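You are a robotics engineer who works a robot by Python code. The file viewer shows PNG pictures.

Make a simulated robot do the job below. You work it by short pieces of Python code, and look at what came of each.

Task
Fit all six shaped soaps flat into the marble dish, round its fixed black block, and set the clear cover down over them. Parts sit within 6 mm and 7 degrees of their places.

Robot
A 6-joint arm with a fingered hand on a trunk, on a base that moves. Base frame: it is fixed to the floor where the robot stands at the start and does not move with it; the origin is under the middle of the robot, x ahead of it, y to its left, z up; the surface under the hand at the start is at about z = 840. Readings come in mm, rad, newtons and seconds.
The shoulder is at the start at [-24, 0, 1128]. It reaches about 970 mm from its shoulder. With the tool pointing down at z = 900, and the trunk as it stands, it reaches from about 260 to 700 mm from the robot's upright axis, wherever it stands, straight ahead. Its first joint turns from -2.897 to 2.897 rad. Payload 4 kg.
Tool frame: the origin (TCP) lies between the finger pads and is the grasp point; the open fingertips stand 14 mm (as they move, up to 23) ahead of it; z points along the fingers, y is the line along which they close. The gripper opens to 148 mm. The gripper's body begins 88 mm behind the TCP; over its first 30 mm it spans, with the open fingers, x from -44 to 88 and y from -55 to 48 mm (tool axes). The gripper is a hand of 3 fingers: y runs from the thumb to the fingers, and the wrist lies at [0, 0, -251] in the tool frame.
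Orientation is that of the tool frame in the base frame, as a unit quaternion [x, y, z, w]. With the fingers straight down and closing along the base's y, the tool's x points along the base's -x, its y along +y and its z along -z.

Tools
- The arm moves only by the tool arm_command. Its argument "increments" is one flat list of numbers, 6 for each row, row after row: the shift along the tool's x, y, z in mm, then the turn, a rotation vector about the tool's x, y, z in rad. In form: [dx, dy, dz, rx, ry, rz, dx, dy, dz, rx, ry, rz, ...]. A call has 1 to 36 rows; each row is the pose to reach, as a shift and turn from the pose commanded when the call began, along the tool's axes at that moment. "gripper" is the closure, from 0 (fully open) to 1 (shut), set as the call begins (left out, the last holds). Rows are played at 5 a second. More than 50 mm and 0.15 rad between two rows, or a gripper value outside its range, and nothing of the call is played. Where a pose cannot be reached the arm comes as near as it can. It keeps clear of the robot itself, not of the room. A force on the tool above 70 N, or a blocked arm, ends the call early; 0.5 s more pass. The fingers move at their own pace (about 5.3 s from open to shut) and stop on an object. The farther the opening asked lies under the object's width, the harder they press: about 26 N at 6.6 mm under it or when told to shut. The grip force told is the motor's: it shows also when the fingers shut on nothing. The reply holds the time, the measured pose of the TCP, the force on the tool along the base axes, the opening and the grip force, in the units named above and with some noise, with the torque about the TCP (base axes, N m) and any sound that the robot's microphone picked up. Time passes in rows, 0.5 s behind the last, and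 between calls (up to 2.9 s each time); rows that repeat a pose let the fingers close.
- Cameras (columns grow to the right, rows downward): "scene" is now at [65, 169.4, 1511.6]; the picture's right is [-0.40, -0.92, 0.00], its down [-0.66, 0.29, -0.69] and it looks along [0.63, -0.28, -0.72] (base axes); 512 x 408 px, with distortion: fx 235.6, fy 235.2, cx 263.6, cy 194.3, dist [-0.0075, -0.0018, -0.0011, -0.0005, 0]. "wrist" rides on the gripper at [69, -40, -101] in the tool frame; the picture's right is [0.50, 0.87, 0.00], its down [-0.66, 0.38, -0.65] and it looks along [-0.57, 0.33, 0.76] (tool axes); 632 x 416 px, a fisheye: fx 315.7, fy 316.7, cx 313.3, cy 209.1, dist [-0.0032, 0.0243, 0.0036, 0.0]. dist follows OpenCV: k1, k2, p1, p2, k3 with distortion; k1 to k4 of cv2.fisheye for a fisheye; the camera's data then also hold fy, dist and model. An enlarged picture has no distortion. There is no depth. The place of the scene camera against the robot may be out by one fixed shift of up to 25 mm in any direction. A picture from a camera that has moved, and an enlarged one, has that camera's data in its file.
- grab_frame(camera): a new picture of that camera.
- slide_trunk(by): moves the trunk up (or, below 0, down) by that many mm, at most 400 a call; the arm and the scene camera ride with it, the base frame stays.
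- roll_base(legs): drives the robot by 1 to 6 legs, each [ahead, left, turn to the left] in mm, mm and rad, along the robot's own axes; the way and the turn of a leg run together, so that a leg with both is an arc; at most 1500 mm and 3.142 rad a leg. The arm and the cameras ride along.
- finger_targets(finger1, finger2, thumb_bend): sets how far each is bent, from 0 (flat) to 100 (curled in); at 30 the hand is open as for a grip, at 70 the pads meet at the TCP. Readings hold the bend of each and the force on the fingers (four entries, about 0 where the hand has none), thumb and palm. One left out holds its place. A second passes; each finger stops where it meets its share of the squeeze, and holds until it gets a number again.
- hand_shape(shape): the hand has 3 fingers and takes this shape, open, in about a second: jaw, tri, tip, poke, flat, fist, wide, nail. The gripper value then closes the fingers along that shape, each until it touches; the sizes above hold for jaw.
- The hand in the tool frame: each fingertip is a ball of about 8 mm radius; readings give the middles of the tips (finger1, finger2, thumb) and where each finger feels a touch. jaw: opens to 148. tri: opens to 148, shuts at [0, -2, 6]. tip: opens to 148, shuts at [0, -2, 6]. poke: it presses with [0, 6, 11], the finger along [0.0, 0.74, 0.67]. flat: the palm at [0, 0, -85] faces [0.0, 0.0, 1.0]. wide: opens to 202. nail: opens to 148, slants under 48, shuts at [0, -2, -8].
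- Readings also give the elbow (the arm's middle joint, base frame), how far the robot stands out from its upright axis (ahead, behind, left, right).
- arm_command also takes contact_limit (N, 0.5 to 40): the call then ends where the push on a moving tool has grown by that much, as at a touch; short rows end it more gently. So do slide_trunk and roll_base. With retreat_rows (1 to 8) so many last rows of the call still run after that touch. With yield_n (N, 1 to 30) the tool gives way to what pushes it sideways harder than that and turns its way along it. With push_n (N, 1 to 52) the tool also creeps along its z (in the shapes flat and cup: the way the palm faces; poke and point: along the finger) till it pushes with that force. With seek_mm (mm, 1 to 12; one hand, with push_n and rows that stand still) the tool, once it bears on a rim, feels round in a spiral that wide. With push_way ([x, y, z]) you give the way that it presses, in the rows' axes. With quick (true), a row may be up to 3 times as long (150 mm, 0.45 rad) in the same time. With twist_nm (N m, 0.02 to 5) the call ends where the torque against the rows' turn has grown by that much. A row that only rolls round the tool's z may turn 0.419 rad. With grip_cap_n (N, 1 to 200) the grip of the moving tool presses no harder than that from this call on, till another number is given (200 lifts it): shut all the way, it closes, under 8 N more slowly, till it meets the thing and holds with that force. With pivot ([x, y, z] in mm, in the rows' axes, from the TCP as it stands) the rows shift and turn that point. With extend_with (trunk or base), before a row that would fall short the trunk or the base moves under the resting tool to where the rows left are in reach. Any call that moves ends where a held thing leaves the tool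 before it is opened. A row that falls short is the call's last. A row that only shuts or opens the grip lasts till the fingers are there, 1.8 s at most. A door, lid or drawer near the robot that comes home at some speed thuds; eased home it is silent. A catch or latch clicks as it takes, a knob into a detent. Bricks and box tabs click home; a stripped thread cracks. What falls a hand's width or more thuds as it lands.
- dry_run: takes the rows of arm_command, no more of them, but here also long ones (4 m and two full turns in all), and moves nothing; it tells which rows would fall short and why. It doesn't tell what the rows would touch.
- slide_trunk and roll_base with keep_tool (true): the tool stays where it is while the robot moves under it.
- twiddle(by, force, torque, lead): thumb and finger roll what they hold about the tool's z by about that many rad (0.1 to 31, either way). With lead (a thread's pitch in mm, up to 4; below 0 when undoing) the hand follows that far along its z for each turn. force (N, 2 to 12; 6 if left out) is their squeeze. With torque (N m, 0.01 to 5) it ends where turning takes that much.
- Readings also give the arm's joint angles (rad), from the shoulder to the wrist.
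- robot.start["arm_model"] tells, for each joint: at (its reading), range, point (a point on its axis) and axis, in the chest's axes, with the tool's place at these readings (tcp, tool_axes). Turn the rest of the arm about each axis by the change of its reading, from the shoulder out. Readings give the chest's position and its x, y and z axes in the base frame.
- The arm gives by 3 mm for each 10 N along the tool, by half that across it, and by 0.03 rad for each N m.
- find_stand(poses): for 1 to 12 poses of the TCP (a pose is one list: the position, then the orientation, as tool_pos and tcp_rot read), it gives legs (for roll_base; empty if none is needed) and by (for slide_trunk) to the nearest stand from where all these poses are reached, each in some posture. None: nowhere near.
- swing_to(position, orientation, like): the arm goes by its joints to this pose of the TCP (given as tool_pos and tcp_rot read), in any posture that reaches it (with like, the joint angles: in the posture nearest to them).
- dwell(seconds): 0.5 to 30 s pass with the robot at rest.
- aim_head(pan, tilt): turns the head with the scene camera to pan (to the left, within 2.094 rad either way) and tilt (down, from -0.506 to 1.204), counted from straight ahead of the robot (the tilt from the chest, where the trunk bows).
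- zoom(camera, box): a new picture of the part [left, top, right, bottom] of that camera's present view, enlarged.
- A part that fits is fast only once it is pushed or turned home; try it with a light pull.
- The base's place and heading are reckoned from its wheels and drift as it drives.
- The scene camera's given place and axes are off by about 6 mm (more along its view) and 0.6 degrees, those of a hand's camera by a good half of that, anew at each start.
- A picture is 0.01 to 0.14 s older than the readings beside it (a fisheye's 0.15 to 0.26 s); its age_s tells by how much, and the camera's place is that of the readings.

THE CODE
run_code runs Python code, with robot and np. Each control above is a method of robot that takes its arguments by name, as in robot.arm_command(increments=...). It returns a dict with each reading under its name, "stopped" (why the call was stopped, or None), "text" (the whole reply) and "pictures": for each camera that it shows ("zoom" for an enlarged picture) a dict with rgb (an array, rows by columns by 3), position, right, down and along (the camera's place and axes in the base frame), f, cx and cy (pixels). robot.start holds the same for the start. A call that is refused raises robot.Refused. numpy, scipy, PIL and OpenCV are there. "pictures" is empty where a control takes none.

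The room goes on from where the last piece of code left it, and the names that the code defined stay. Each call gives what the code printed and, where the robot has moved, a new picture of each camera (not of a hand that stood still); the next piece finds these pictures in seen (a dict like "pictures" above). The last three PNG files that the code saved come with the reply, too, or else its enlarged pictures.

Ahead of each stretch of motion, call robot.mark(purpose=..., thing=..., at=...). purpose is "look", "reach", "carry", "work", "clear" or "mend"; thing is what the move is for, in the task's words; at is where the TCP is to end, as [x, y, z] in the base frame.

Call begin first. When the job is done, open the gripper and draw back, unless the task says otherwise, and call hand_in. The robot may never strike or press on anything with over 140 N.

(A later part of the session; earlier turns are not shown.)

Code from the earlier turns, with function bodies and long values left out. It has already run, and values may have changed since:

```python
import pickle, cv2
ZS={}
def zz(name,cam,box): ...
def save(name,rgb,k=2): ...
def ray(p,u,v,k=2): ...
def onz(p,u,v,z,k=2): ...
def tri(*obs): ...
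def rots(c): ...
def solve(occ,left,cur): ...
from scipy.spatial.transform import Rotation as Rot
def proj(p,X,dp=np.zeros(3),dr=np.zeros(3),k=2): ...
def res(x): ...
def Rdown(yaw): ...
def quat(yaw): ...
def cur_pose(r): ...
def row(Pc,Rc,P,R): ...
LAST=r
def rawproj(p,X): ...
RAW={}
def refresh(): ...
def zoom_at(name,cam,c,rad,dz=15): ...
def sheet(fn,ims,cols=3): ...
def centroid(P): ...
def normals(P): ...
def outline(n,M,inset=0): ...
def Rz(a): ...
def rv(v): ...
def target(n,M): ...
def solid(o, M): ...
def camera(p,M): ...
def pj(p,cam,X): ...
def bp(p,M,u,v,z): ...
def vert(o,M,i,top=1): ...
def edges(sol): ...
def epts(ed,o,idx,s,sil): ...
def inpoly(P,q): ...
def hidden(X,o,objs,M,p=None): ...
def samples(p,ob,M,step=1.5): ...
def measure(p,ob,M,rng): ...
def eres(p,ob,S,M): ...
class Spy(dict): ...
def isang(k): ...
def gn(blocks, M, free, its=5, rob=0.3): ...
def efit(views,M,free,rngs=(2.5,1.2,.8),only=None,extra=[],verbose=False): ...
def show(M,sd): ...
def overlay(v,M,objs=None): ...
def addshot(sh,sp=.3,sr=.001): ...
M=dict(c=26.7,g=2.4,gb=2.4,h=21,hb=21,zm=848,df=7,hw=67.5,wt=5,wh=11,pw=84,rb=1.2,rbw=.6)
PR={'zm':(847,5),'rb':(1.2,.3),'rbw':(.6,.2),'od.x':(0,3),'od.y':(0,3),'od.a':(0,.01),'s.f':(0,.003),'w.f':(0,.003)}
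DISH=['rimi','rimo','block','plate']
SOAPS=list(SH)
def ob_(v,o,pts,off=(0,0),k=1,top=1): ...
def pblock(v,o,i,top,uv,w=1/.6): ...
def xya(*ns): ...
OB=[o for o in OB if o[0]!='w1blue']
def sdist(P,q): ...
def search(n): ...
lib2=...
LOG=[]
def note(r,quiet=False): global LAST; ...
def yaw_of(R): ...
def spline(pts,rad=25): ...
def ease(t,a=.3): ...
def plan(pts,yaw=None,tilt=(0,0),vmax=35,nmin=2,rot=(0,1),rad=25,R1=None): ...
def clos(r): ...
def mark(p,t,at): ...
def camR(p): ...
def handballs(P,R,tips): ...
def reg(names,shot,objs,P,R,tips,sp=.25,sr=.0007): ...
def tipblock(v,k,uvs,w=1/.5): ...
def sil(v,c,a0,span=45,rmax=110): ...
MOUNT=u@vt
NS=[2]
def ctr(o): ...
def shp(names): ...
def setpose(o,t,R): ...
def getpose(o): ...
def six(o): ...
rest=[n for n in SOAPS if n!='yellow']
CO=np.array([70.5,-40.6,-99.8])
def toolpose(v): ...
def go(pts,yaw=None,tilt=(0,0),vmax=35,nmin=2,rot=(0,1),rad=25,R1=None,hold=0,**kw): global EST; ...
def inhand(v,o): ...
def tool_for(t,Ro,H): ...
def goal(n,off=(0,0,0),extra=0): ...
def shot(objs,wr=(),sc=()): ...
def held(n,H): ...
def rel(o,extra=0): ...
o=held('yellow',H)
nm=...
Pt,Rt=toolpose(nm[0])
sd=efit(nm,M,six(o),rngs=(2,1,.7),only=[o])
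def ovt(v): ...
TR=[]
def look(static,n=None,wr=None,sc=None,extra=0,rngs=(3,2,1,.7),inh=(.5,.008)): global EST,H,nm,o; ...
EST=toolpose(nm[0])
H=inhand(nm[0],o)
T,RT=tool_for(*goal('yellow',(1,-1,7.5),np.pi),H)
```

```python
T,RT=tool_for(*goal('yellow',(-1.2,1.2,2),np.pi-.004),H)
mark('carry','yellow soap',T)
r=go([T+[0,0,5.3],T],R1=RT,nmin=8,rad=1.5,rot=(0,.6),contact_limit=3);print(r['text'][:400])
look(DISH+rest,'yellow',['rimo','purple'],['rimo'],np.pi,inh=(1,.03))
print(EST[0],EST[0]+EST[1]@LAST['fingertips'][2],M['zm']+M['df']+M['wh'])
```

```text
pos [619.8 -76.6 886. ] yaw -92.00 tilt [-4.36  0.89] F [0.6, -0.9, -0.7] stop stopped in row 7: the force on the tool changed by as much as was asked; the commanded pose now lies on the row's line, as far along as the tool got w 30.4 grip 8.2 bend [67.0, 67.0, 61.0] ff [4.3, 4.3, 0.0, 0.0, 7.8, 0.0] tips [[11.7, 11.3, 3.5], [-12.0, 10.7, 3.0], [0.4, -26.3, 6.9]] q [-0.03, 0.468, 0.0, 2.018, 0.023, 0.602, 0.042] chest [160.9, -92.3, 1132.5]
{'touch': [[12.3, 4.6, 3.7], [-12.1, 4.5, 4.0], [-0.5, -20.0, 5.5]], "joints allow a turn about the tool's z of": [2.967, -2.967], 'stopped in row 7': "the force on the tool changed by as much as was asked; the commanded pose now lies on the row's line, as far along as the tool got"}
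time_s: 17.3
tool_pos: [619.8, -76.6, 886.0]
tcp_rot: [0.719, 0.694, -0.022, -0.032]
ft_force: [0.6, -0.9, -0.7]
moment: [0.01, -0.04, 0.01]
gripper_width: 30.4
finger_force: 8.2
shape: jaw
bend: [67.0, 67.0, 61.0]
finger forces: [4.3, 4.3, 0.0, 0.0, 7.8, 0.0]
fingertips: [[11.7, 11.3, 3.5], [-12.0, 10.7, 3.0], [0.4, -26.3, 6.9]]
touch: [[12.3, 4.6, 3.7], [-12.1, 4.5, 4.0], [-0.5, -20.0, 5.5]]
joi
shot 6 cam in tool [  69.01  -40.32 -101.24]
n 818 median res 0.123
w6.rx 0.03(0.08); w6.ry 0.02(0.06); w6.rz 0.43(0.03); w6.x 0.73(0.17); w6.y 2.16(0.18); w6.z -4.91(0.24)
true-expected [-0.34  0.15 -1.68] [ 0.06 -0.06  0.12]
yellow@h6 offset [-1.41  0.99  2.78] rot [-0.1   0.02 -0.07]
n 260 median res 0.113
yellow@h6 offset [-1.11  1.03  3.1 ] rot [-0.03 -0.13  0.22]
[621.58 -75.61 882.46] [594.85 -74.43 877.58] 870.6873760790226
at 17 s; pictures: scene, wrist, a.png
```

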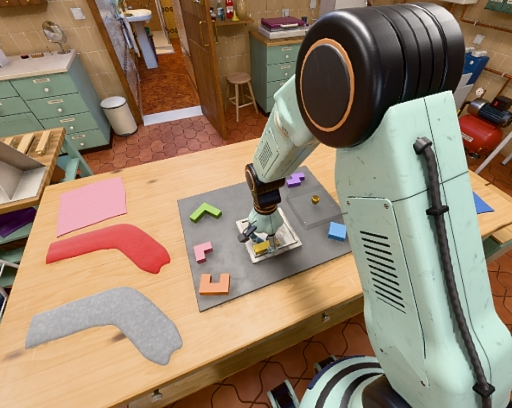

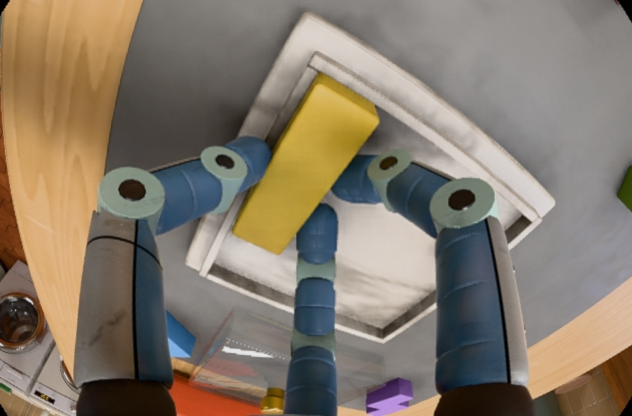

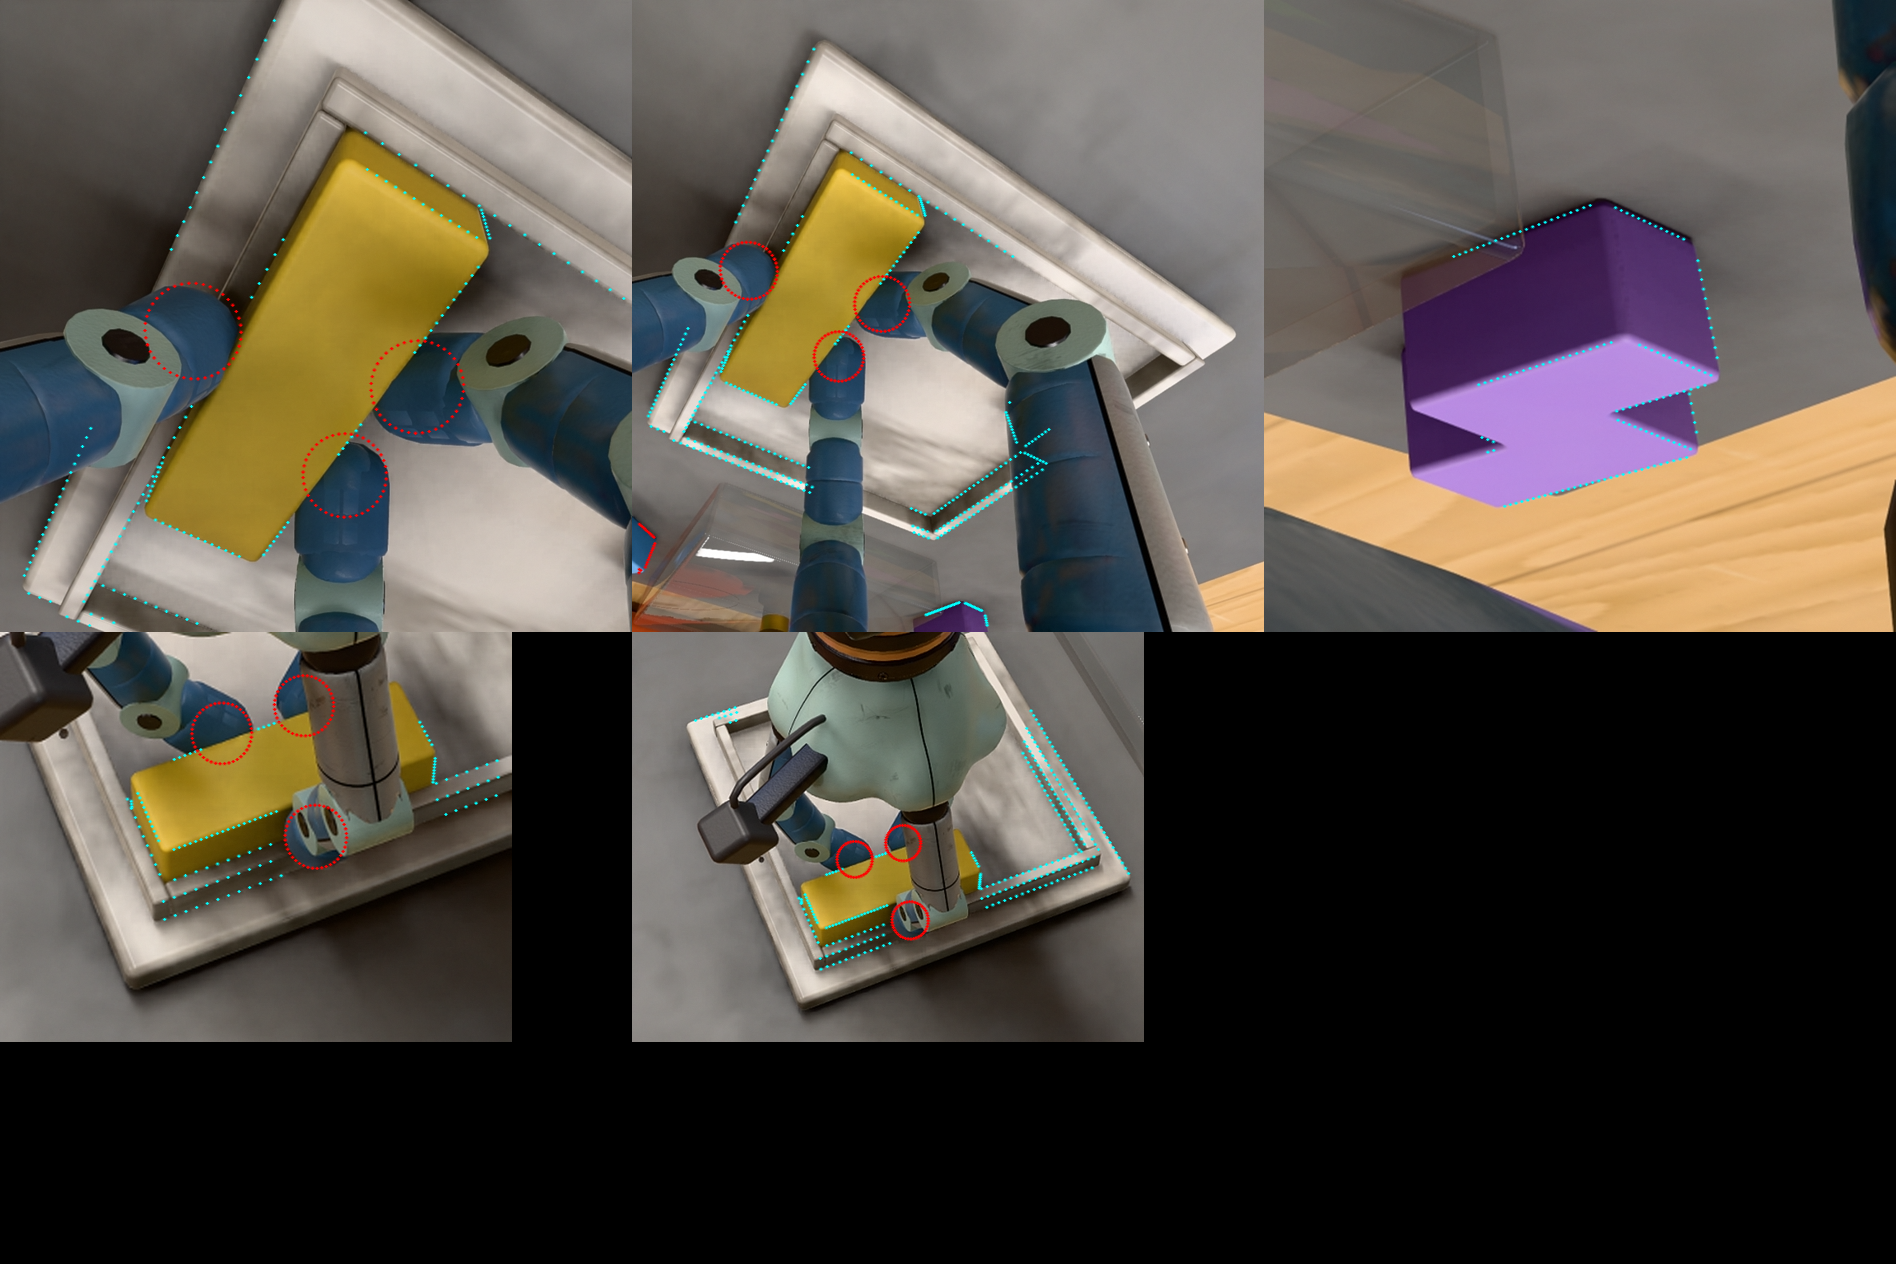

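```python
mark('clear','yellow soap',EST[0])
r=note(robot.arm_command(increments=[0]*6,gripper=clos(31)))
t,R=getpose('orange');yawO=M['orange.a']-np.pi/2
T=t+R@[-26,0,0];T[2]=870.5+24
mark('reach','orange soap',T-[0,0,24])
r=go([EST[0]+[0,0,38],T+[0,0,22],T],yawO,rot=(.2,1),rad=20,vmax=30,gripper=clos(60))
rest=[n for n in SOAPS if n!='yellow']
setpose('yellow@d',*goal('yellow',(-1,1,0)))
look(DISH+rest,None,['orange','pink','rimo'],['rimo'],rngs=(5,3,2,1,.7))
for v in nm:ZS[v]['objs'].append('yellow@d')
sd=efit(nm,M,xya('yellow@d'),only=['yellow@d']);rel('yellow@d')
sheet('a.png',[ovt(v) for v in nm],2)
```

```text
pos [618.7 -76.6 887. ] yaw -92.00 tilt [-4.36  0.89] F [0.0, -0.5, -0.6] stop None w 45.7 grip 0.0 bend [58.0, 58.0, 58.0] ff [0.1, 0.0, 0.0, 0.0, 0.1, 0.1] tips [[25.4, 15.2, 5.6], [-25.7, 15.7, 5.2], [-0.1, -30.4, 5.9]] q [-0.031, 0.464, 0.0, 2.021, 0.023, 0.602, 0.042] chest [160.7, -92.2, 1132.5]
{'mean force': [0.47, -0.43, -0.32], "joints allow a turn about the tool's z of": [2.967, -2.967]}
pos [545.1 111.  899. ] yaw -113.00 tilt [-0.35 -0.09] F [-0.6, 0.4, 0.2] stop None w 102.1 grip 0.1 bend [42.0, 42.0, 43.0] ff [0.0, 0.0, 0.0, 0.0, 0.0, 0.0] tips [[50.4, 30.2, 5.2], [-51.7, 30.2, 5.5], [0.4, -60.0, 6.0]] q [-0.529, 0.393, 0.0, 2.152, -0.133, 0.494, 1.04] chest [160.9, -92.3, 1132.5]
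{"joints allow a turn about the tool's z of": [1.92, -4.014]}
shot 7 cam in tool [  66.38  -41.02 -101.26]
n 1159 median res 0.116
w7.rx -0.19(0.04); w7.ry -0.09(0.07); w7.rz 0.62(0.06); w7.x -0.08(0.23); w7.y 5.70(0.21); w7.z -3.14(0.35)
true-expected [0.15 1.99 2.89] [-0.13  0.3   0.32]
n 254 median res 0.104
yellow@d offset [-0.99  0.58  0.  ] rot [0.   0.   0.05]
at 21 s; pictures: scene, wrist, a.png
```

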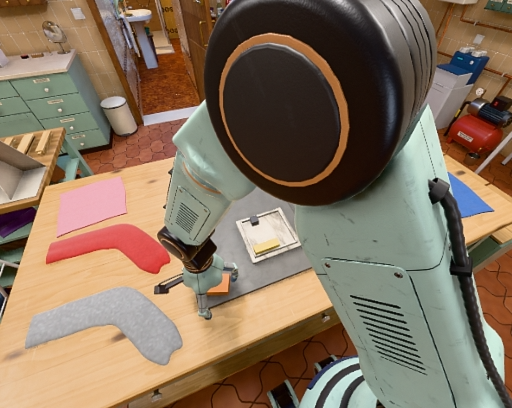

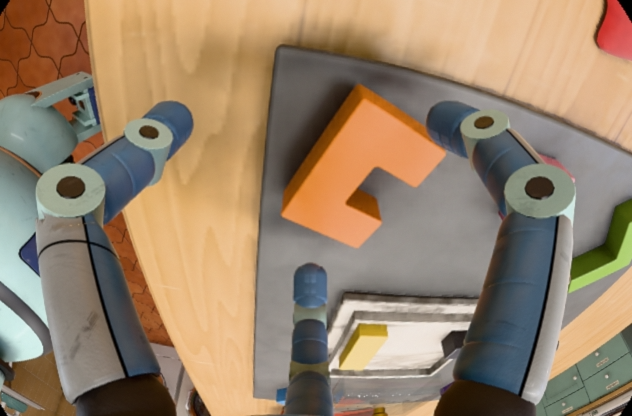

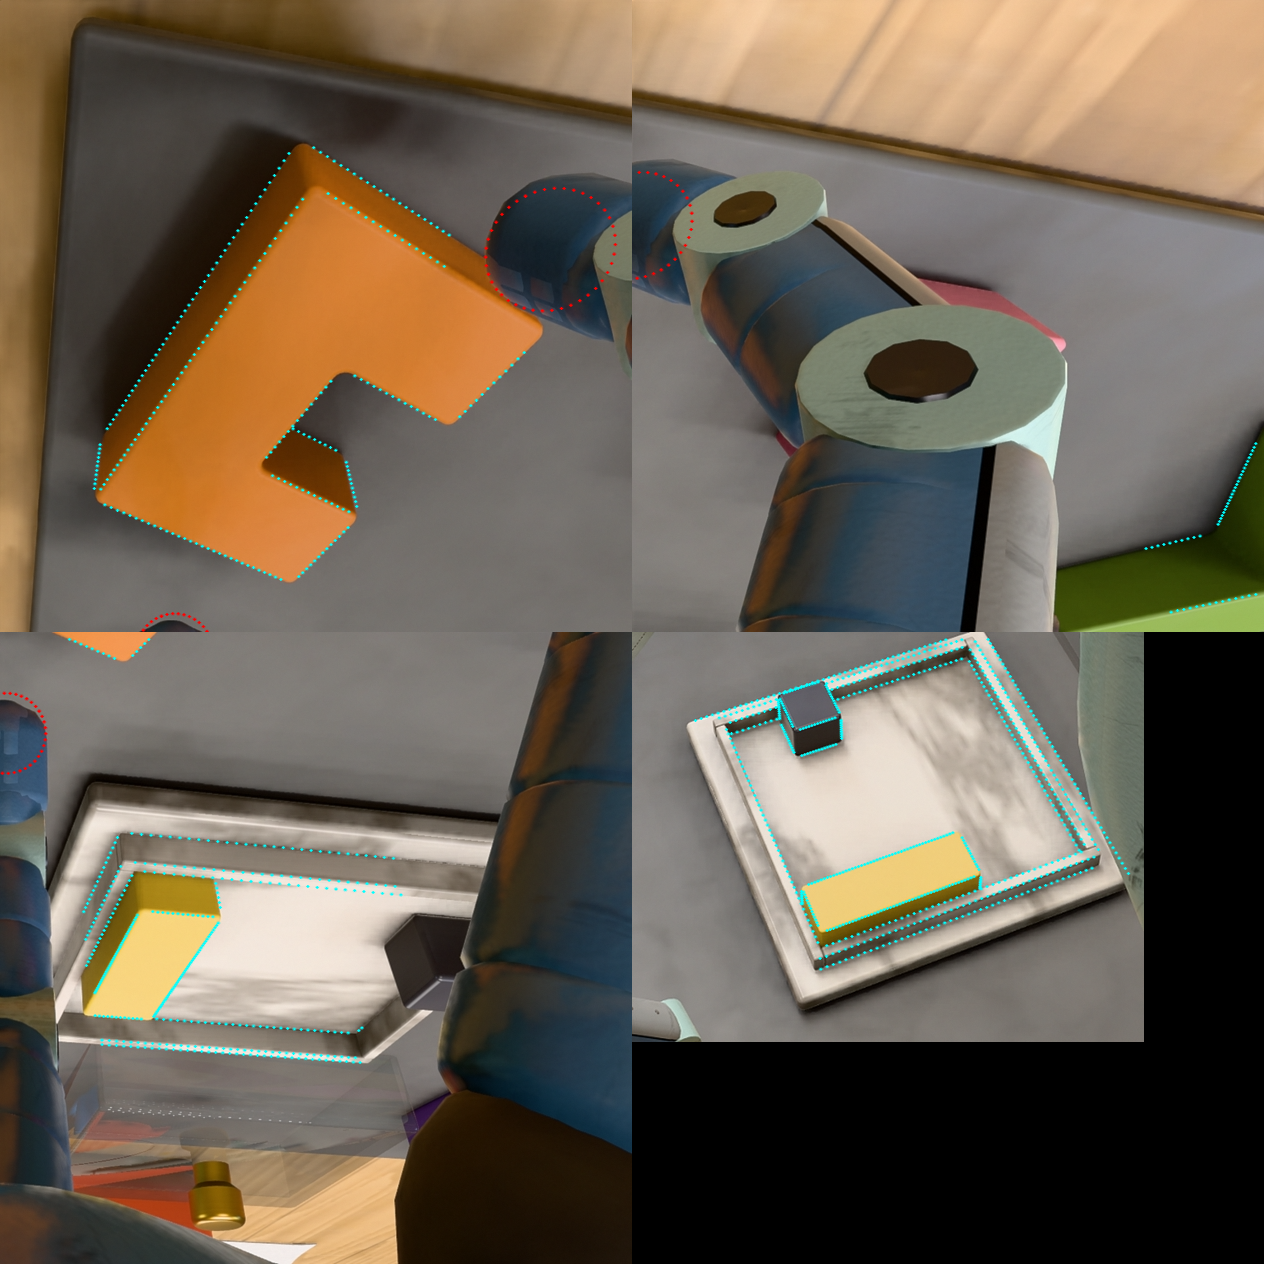

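```python
t,R=getpose('orange');T=t+R@[-26,0,0];T[2]=870.3
mark('reach','orange soap',T)
r=go([T+[0,0,15],T],yawO,nmin=5,rad=8,contact_limit=5)
if not r['stopped']:
    r=note(robot.arm_command(increments=[0]*6,gripper=clos(47),grip_cap_n=10))
rest=[n for n in rest if n!='orange'];placed=['yellow@d']
H=(EST[1].T@(t-EST[0]),EST[1].T@R)
look(DISH+rest+placed,'orange',['rimo'],['rimo'],inh=(3,.05))
print(getpose(o)[0]-t,np.degrees(Rot.from_matrix(getpose(o)[1]@R.T).as_rotvec()),H[0])
```

```text
pos [542.2 107.8 872. ] yaw -113.41 tilt [0.29 0.19] F [-0.4, -0.7, 1.4] stop None w 102.1 grip 0.1 bend [42.0, 42.0, 43.0] ff [0.0, 0.0, 0.1, 0.0, 0.0, 0.0] tips [[50.4, 30.2, 5.2], [-51.7, 30.2, 5.5], [0.4, -60.0, 6.0]] q [-0.522, 0.449, 0.0, 2.171, -0.161, 0.407, 1.07] chest [160.8, -92.3, 1132.5]
{"joints allow a turn about the tool's z of": [1.92, -4.014]}
pos [541.9 107.7 872.1] yaw -113.41 tilt [0.29 0.19] F [0.0, -0.3, 0.4] stop None w 81.2 grip 0.1 bend [47.0, 47.0, 49.0] ff [4.0, 3.8, 0.0, 0.0, 0.1, 0.0] tips [[44.7, 24.2, 6.1], [-45.0, 24.2, 6.2], [0.6, -45.7, 6.3]] q [-0.522, 0.449, 0.0, 2.171, -0.161, 0.408, 1.072] chest [160.7, -92.2, 1132.5]
{'mean force': [-0.08, 0.22, -0.09], 'touch': [[37.7, 24.0, 5.6], [-39.0, 23.8, 5.9], None], "joints allow a turn about the tool's z of": [1.92, -4.014]}
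shot 8 cam in tool [  68.43  -39.86 -101.89]
n 903 median res 0.120
w8.rx -0.01(0.09); w8.ry -0.03(0.13); w8.rz 0.13(0.17); w8.x 3.04(0.95); w8.y 3.32(0.90); w8.z -6.37(0.69)
true-expected [ 0.92 -2.23 -2.55] [ 0.23 -0.21 -0.62]
orange@h8 offset [-86.92 172.18 -14.12] rot [  0.26  -0.15 -21.88]
n 286 median res 0.047
orange@h8 offset [-91.07 172.41 -12.58] rot [ -0.45  -0.23 -20.55]
[-3.25 -2.07 -0.97] [-0.49 -0.13  0.72] [-1.32 22.07 19.43]
at 24 s; pictures: scene, wrist, a.png
```

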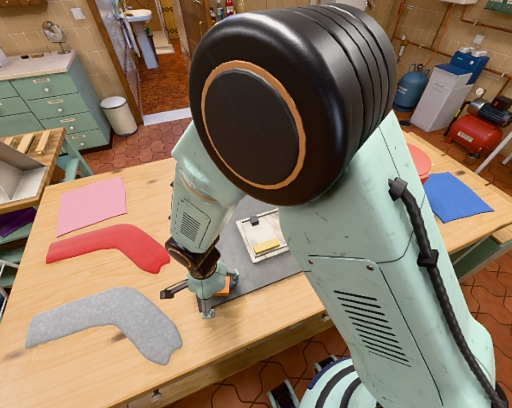

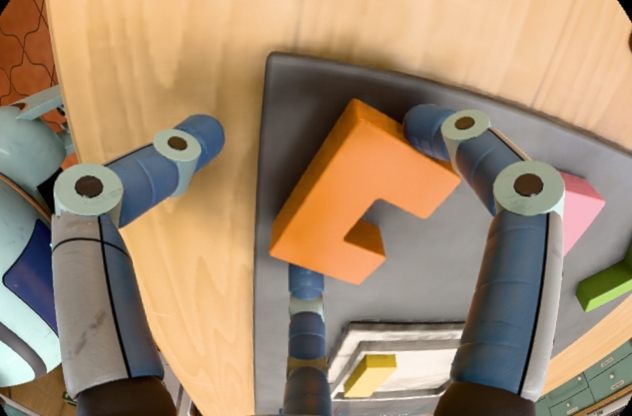

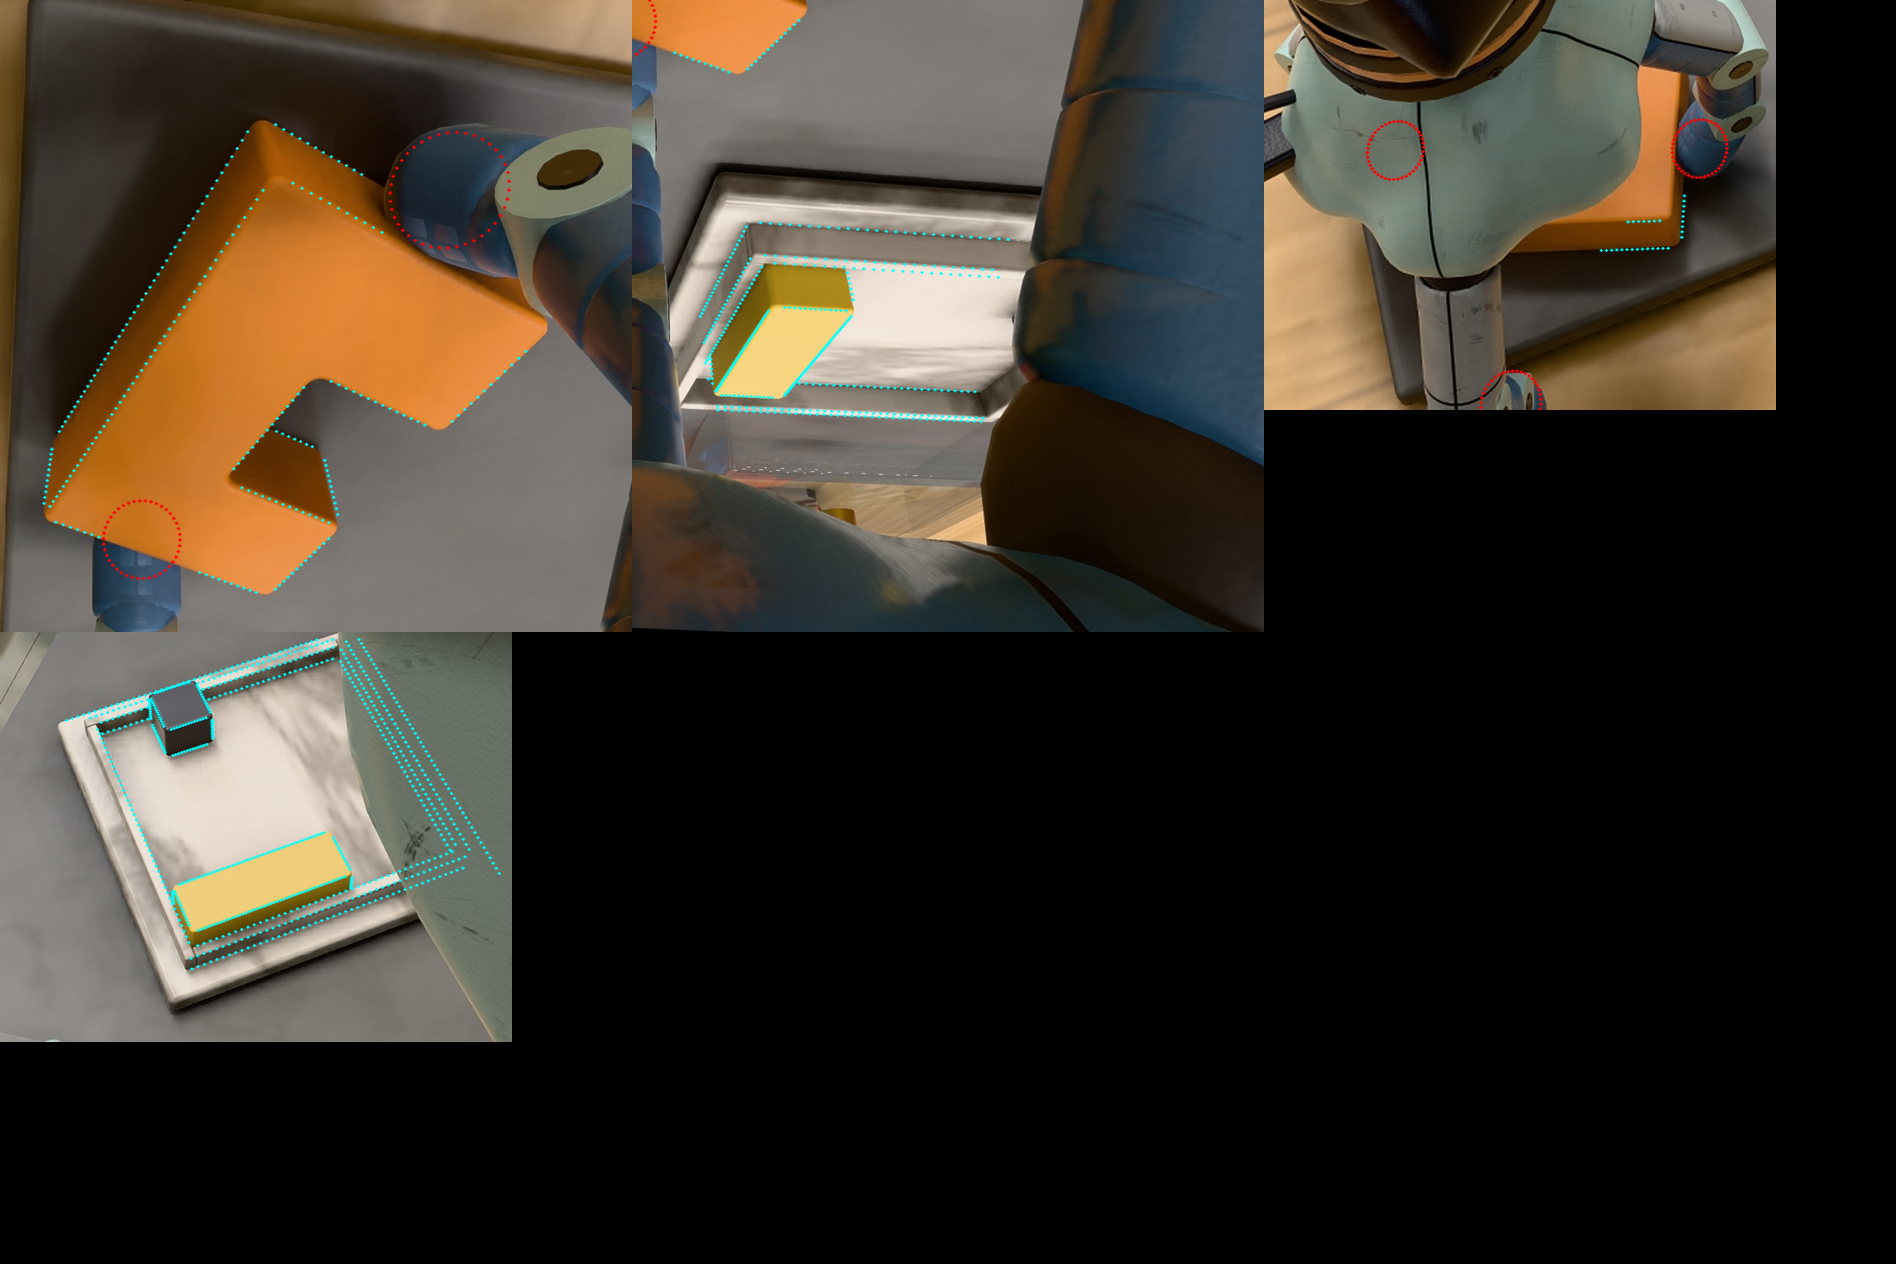

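```python
T,RT=tool_for(*goal('orange',(5,-3,32)),H)
mark('carry','orange soap',T)
r=go([EST[0]+[0,0,58],T+[0,0,14],T],R1=RT,rot=(.2,1),rad=20,vmax=28)
look(DISH+rest+placed,'orange',['rimo','purple','yellow@d'],['rimo'],inh=(3,.1),rngs=(5,3,2,1,.7))
```

```text
pos [631.3 -77.7 917.4] yaw -93.16 tilt [-0.46  0.82] F [0.3, 0.3, -0.8] stop None w 80.0 grip 0.0 bend [48.0, 48.0, 49.0] ff [15.4, 15.3, 0.0, 0.0, 0.0, 0.0] tips [[44.7, 24.2, 6.1], [-42.7, 23.1, 5.9], [-0.3, -47.5, 5.8]] q [-0.031, 0.393, 0.0, 2.032, 0.014, 0.595, 0.072] chest [160.7, -92.3, 1132.5]
{'touch': [[39.2, 24.1, 6.0], [-37.8, 22.5, 5.7], None], "joints allow a turn about the tool's z of": [2.967, -2.967]}
shot 9 cam in tool [ 68.65 -39.76 -99.21]
n 1783 median res 0.125
w9.rx 0.11(0.04); w9.ry -0.11(0.04); w9.rz 0.46(0.02); w9.x 1.41(0.12); w9.y 3.78(0.14); w9.z -3.89(0.13)
true-expected [-0.36  0.89  0.54] [ 0.09  0.2  -0.03]
orange@h9 offset [ 4.55 -2.11 32.46] rot [ 0.08  0.2  -0.03]
n 711 median res 0.045
orange@h9 offset [ 5.2 -2.  32.4] rot [-0.03 -0.48 -0.58]
at 28 s; pictures: scene, wrist, a.png
```

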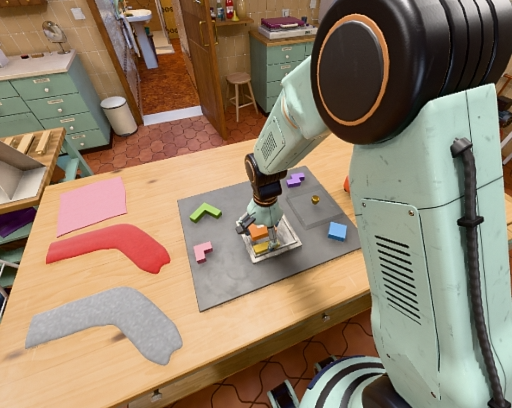

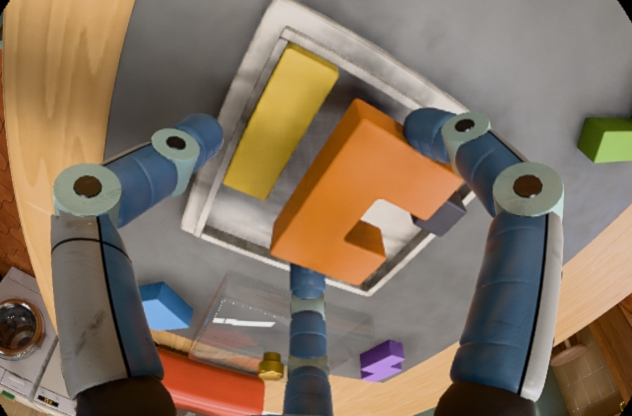

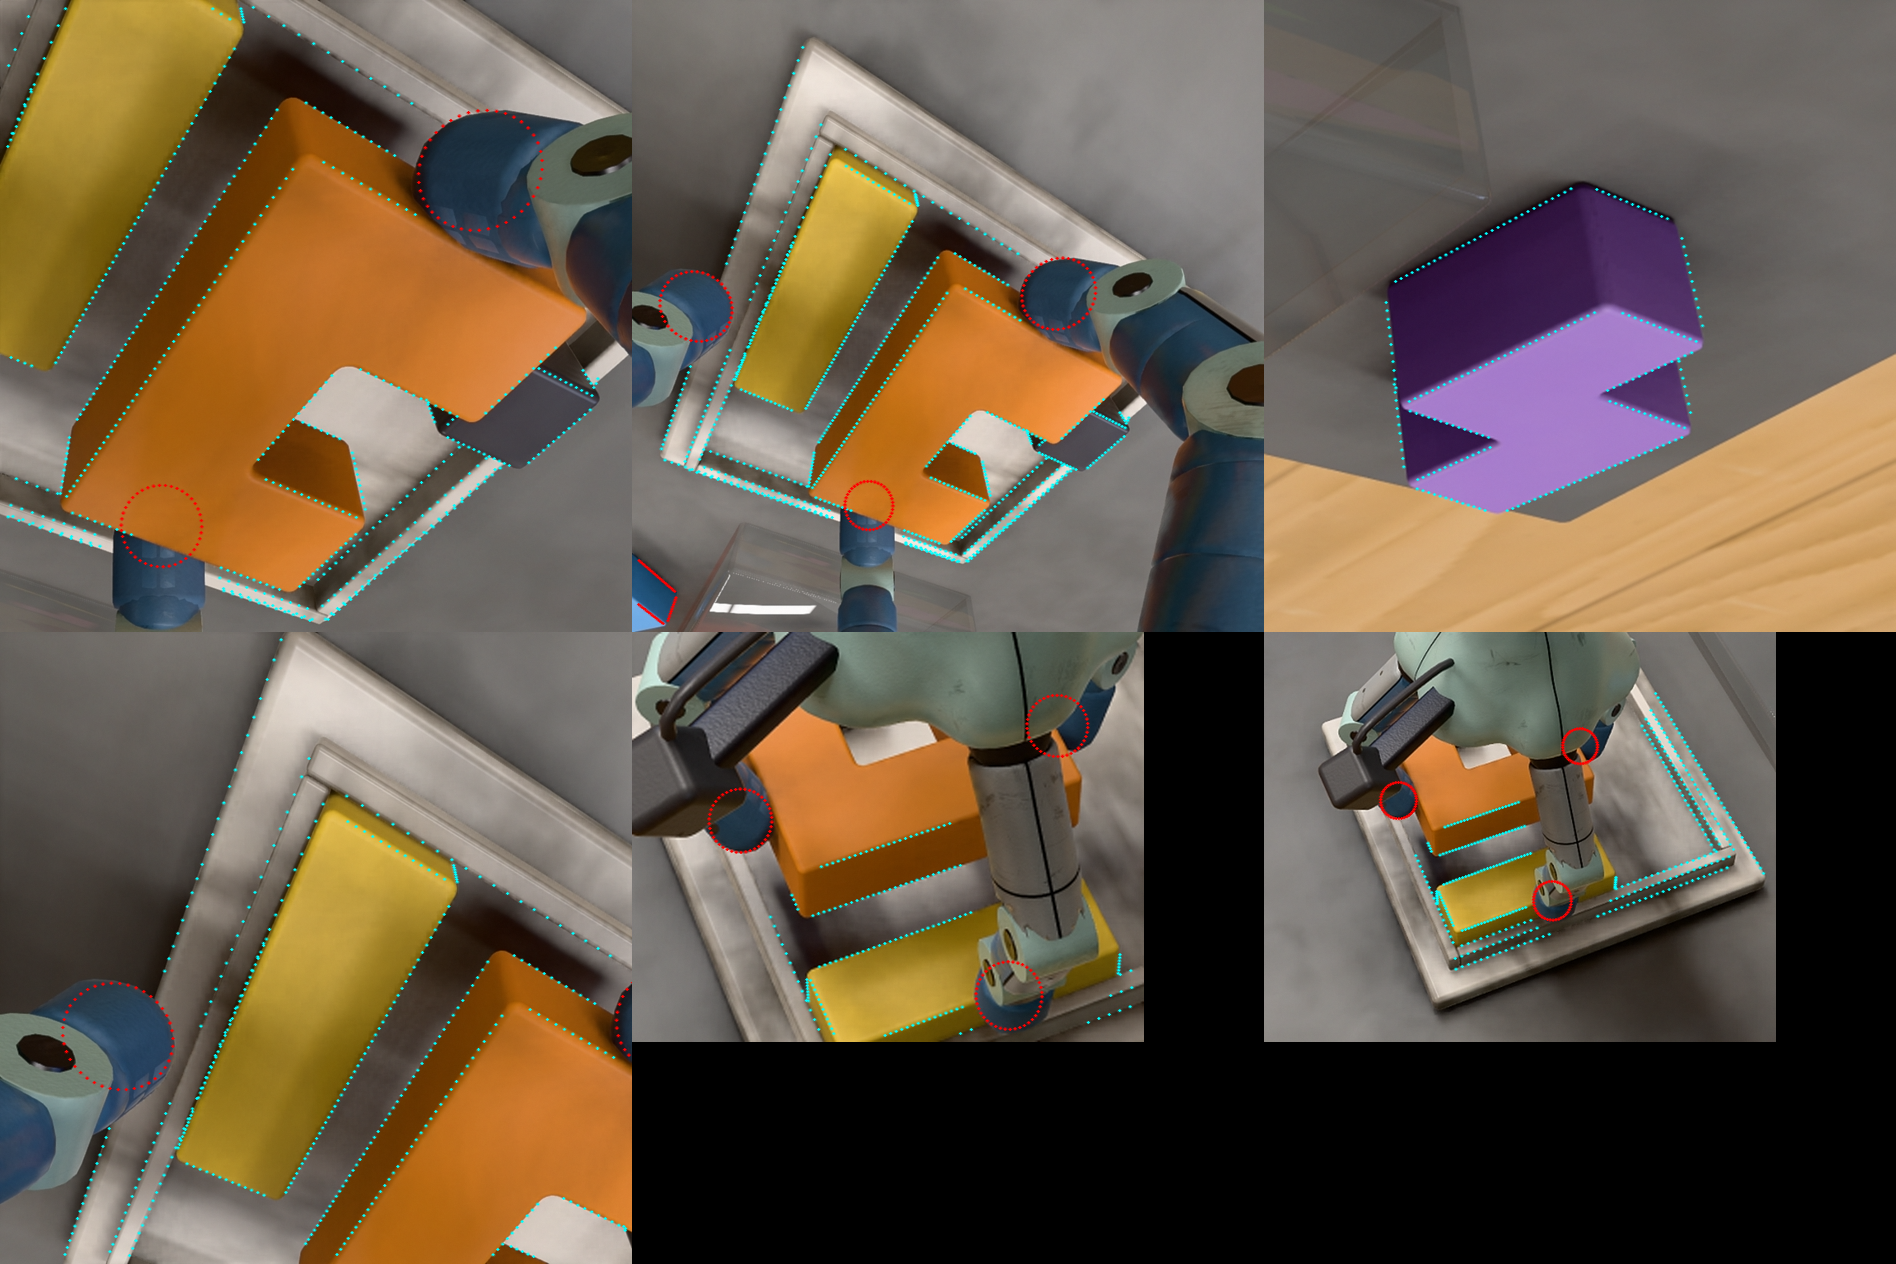

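```python
T,RT=tool_for(*goal('orange',(-1.4,.3,0)),H)
mark('carry','orange soap',T)
r=go([T+[4,-1.5,19],T+[1,-1.2,9],T+[0,0,6.5],T],R1=RT,nmin=11,rad=3,rot=(0,.5),contact_limit=3)
look(DISH+rest+placed,'orange',['rimo','purple','yellow@d'],['rimo'],inh=(.9,.03))
print(EST[0]+EST[1]@LAST['fingertips'][0])
```

```text
pos [624.5 -75.2 888.3] yaw -92.75 tilt [-0.22  0.9 ] F [0.2, 0.1, 0.0] stop stopped in row 10: the force on the tool changed by as much as was asked; the commanded pose now lies on the row's line, as far along as the tool got w 79.6 grip 0.0 bend [48.0, 48.0, 49.0] ff [24.8, 23.5, 0.0, 0.0, 0.0, 0.0] tips [[43.6, 24.2, 5.9], [-42.9, 23.8, 6.2], [-0.3, -47.5, 5.8]] q [-0.037, 0.443, 0.0, 2.059, 0.019, 0.515, 0.065] chest [160.7, -92.3, 1132.5]
{'touch': [[37.7, 24.1, 5.8], [-39.0, 24.7, 6.0], None], "joints allow a turn about the tool's z of": [2.967, -2.967], 'stopped in row 10': "the force on the tool changed by as much as was asked; the commanded pose now lies on the row's line, as far along as the tool got"}
shot 10 cam in tool [  69.4   -38.67 -100.16]
n 1626 median res 0.126
w10.rx -0.05(0.04); w10.ry -0.01(0.03); w10.rz 0.39(0.02); w10.x 1.06(0.09); w10.y 3.33(0.10); w10.z -4.39(0.14)
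true-expected [0.4  0.22 0.34] [-0.    0.2  -0.03]
orange@h10 offset [-1.24  0.73  3.66] rot [ 0.04 -0.53 -0.2 ]
n 510 median res 0.052
orange@h10 offset [-1.4   0.42  3.99] rot [ 0.28 -0.07 -0.04]
[653.66 -30.29 878.82]
at 30 s; pictures: scene, wrist, a.png
```

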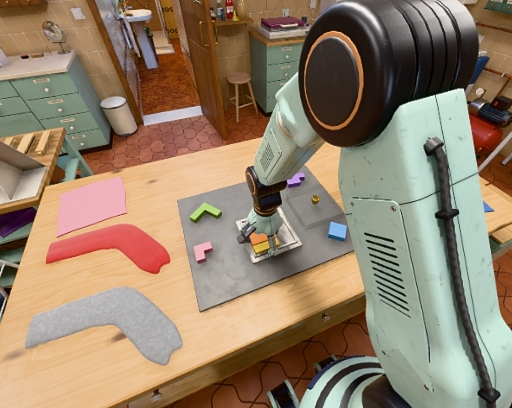

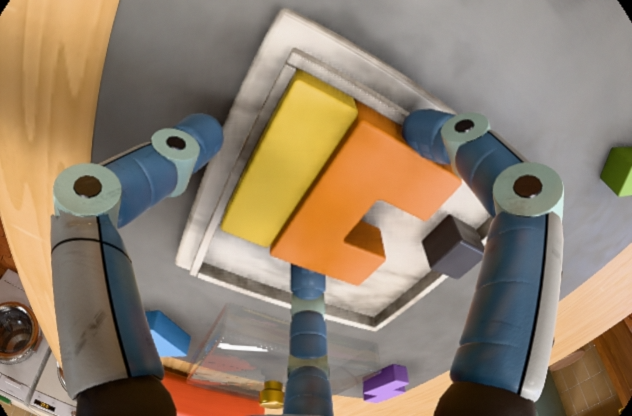

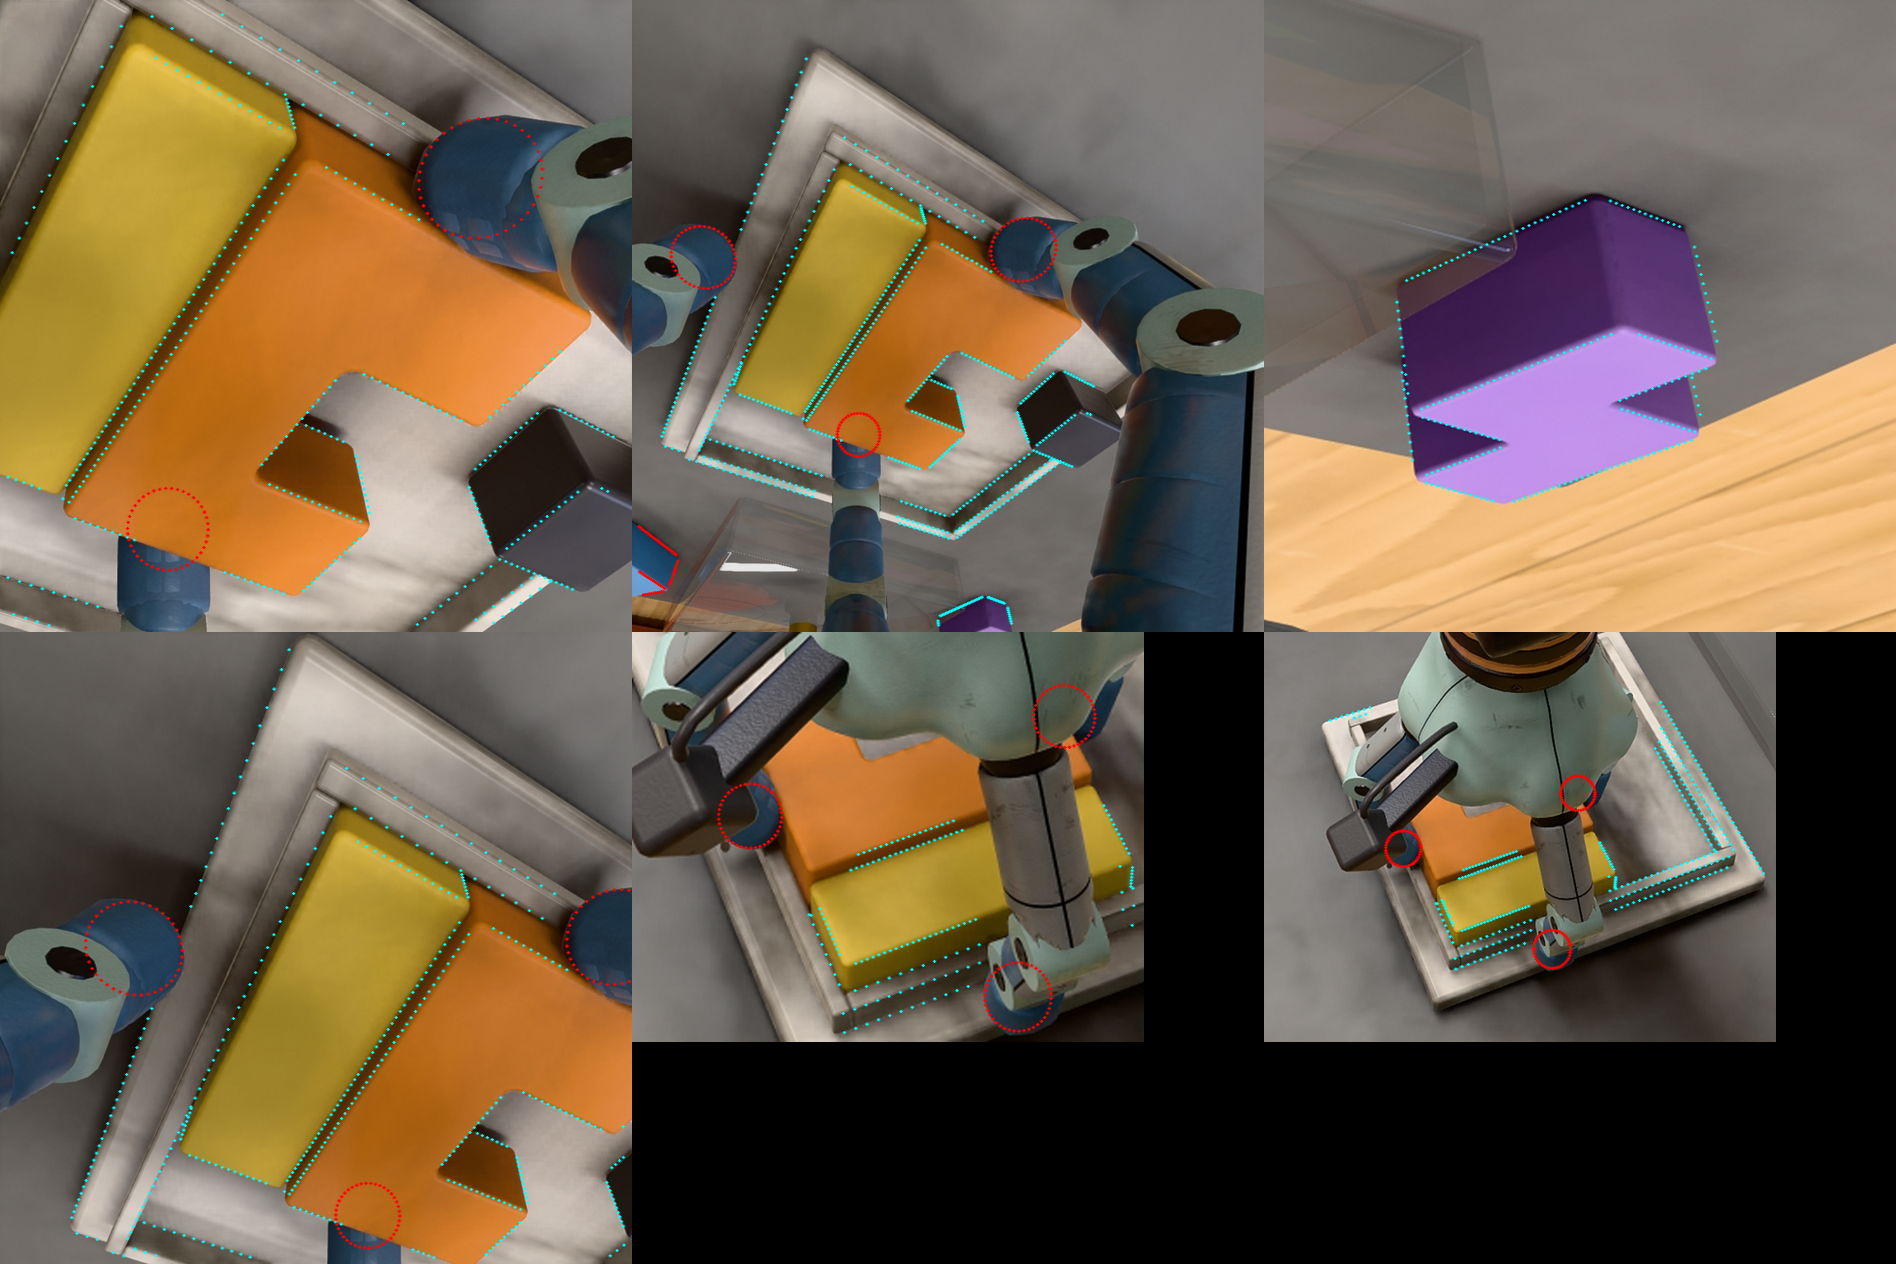

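```python
mark('clear','orange soap',EST[0]+[-1.3,0,0])
r=go([EST[0]+[-1.3,0,0]],nmin=1,hold=4,gripper=clos(59))
setpose('orange@d',*goal('orange',(-1,.4,0)))
look(DISH+rest+placed,None,['orange@d','rimo','purple'],['rimo'])
for v in nm:ZS[v]['objs'].append('orange@d')
sd=efit(nm,M,xya('orange@d'),only=['orange@d']);rel('orange@d');placed.append('orange@d')
# cover
M.update({'cover.x':705.,'cover.y':-295.,'cover.a':0.,'cw':76.,'ch':31.})
k0=len(OB)
ob_('right','cover',{3:(369,594),2:(164,322),1:(541,222),0:(778,473)},k=2);ob_('right','cover',{3:(359,660),0:(761,543)},k=2,top=0)
ob_('wright','cover',{3:(1032,727),2:(822,1079),0:(300,415)},k=2);ob_('wright','cover',{3:(1064,635),0:(379,337)},k=2,top=0)
ob_('s1cover','cover',{2:(578,902),3:(730,1135)},(512,820));ob_('s1cover','cover',{3:(724,1173)},(512,820),top=0)
ob_('w1cover','cover',{1:(1338,1070),2:(1644,1210),3:(1846,962)},(1264,632));ob_('w1cover','cover',{0:(1499,708),3:(1834,928)},(1264,632),top=0)
bl=[pblock(*x) for x in OB[k0:]];sd=gn(bl,M,xya('cover')+['cw','ch'],8,2);show(M,sd);print(np.concatenate([f(M) for f,w in bl]))
ims=[overlay(v,M,['cover']) for v in['right','wright','s1cover','w1cover']]
sheet('b.png',ims,2)
# knuckle pins of the thumb in the tool frame
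w=RAW['wrist'];K=np.array([[w['f'],0,w['cx']],[0,w['fy'],w['cy']],[0,0,1]])
oc=CO+MOUNT@[M['w.x'],M['w.y'],M['w.z']]
for rr,pins in{82:[(103,113),(82,187)],60:[(148,132),(70,187)],46:[(177,143),(88,186)],33:[(203,154),(110,187)],26:[(222,162),(131,189)]}.items():
    out=[]
    for uv in pins:
        d=MOUNT@np.r_[cv2.fisheye.undistortPoints(np.array([[uv]],float),K,np.array(w['dist']))[0,0],1];out.append(oc+d*(11-oc[0])/d[0])
    print(rr,out)
```

```text
pos [622.7 -74.6 888.9] yaw -92.75 tilt [-0.31  0.66] F [-0.6, 0.1, 0.5] stop None w 95.6 grip 0.0 bend [45.0, 45.0, 44.0] ff [9.8, 9.9, 0.0, 0.1, 0.0, 0.0] tips [[44.0, 32.8, 5.3], [-42.9, 31.8, 6.2], [-0.1, -58.1, 6.2]] q [-0.038, 0.44, 0.0, 2.063, 0.016, 0.513, 0.068] chest [160.7, -92.3, 1132.5]
{'mean force': [-0.62, -0.67, 0.37], 'touch': [[38.9, 31.6, 5.8], [-37.9, 31.8, 6.3], None], "joints allow a turn about the tool's z of": [2.967, -2.967]}
shot 11 cam in tool [  68.64  -39.39 -100.01]
n 1293 median res 0.122
w11.rx -0.03(0.04); w11.ry -0.03(0.04); w11.rz 0.43(0.02); w11.x 1.71(0.11); w11.y 3.02(0.12); w11.z -4.76(0.14)
true-expected [-0.39 -0.13  0.11] [-0.17  0.05  0.12]
n 241 median res 0.154
orange@d offset [-2.42 -1.34  0.  ] rot [ 0.    0.   -0.16]
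cover.x 702.26(0.25); cover.y -298.24(0.16); cover.a -1.44(0.09); cw 74.48(0.13); ch 30.34(0.34)
[-0.45 -0.57 -0.96 -0.96  0.56 -0.26  0.22  0.13 -0.5   1.05 -0.44  0.48  0.68 -0.99  0.38 -0.34 -0.46  0.54 -0.25 -0.33 -0.92 -0.27  0.49  0.25  0.28 -0.52
 -0.98  0.53  0.84 -0.27 -0.45 -0.26 -0.26 -0.61  0.16  0.5  -0.63  0.16]
82 [array([ 11.  , -76.28, -22.4 ]), array([ 11.  , -64.83, -51.42])]
60 [array([ 11.  , -60.39, -22.11]), array([ 11.  , -67.29, -52.92])]
46 [array([ 11.  , -50.88, -21.33]), array([ 11.  , -63.77, -50.4 ])]
33 [array([ 11.  , -42.28, -21.14]), array([ 11.  , -59.04, -47.86])]
26 [array([ 11.  , -36.03, -20.97]), array([ 11.  , -54.31, -45.7 ])]
at 33 s; pictures: scene, wrist, a.png, b.png
```

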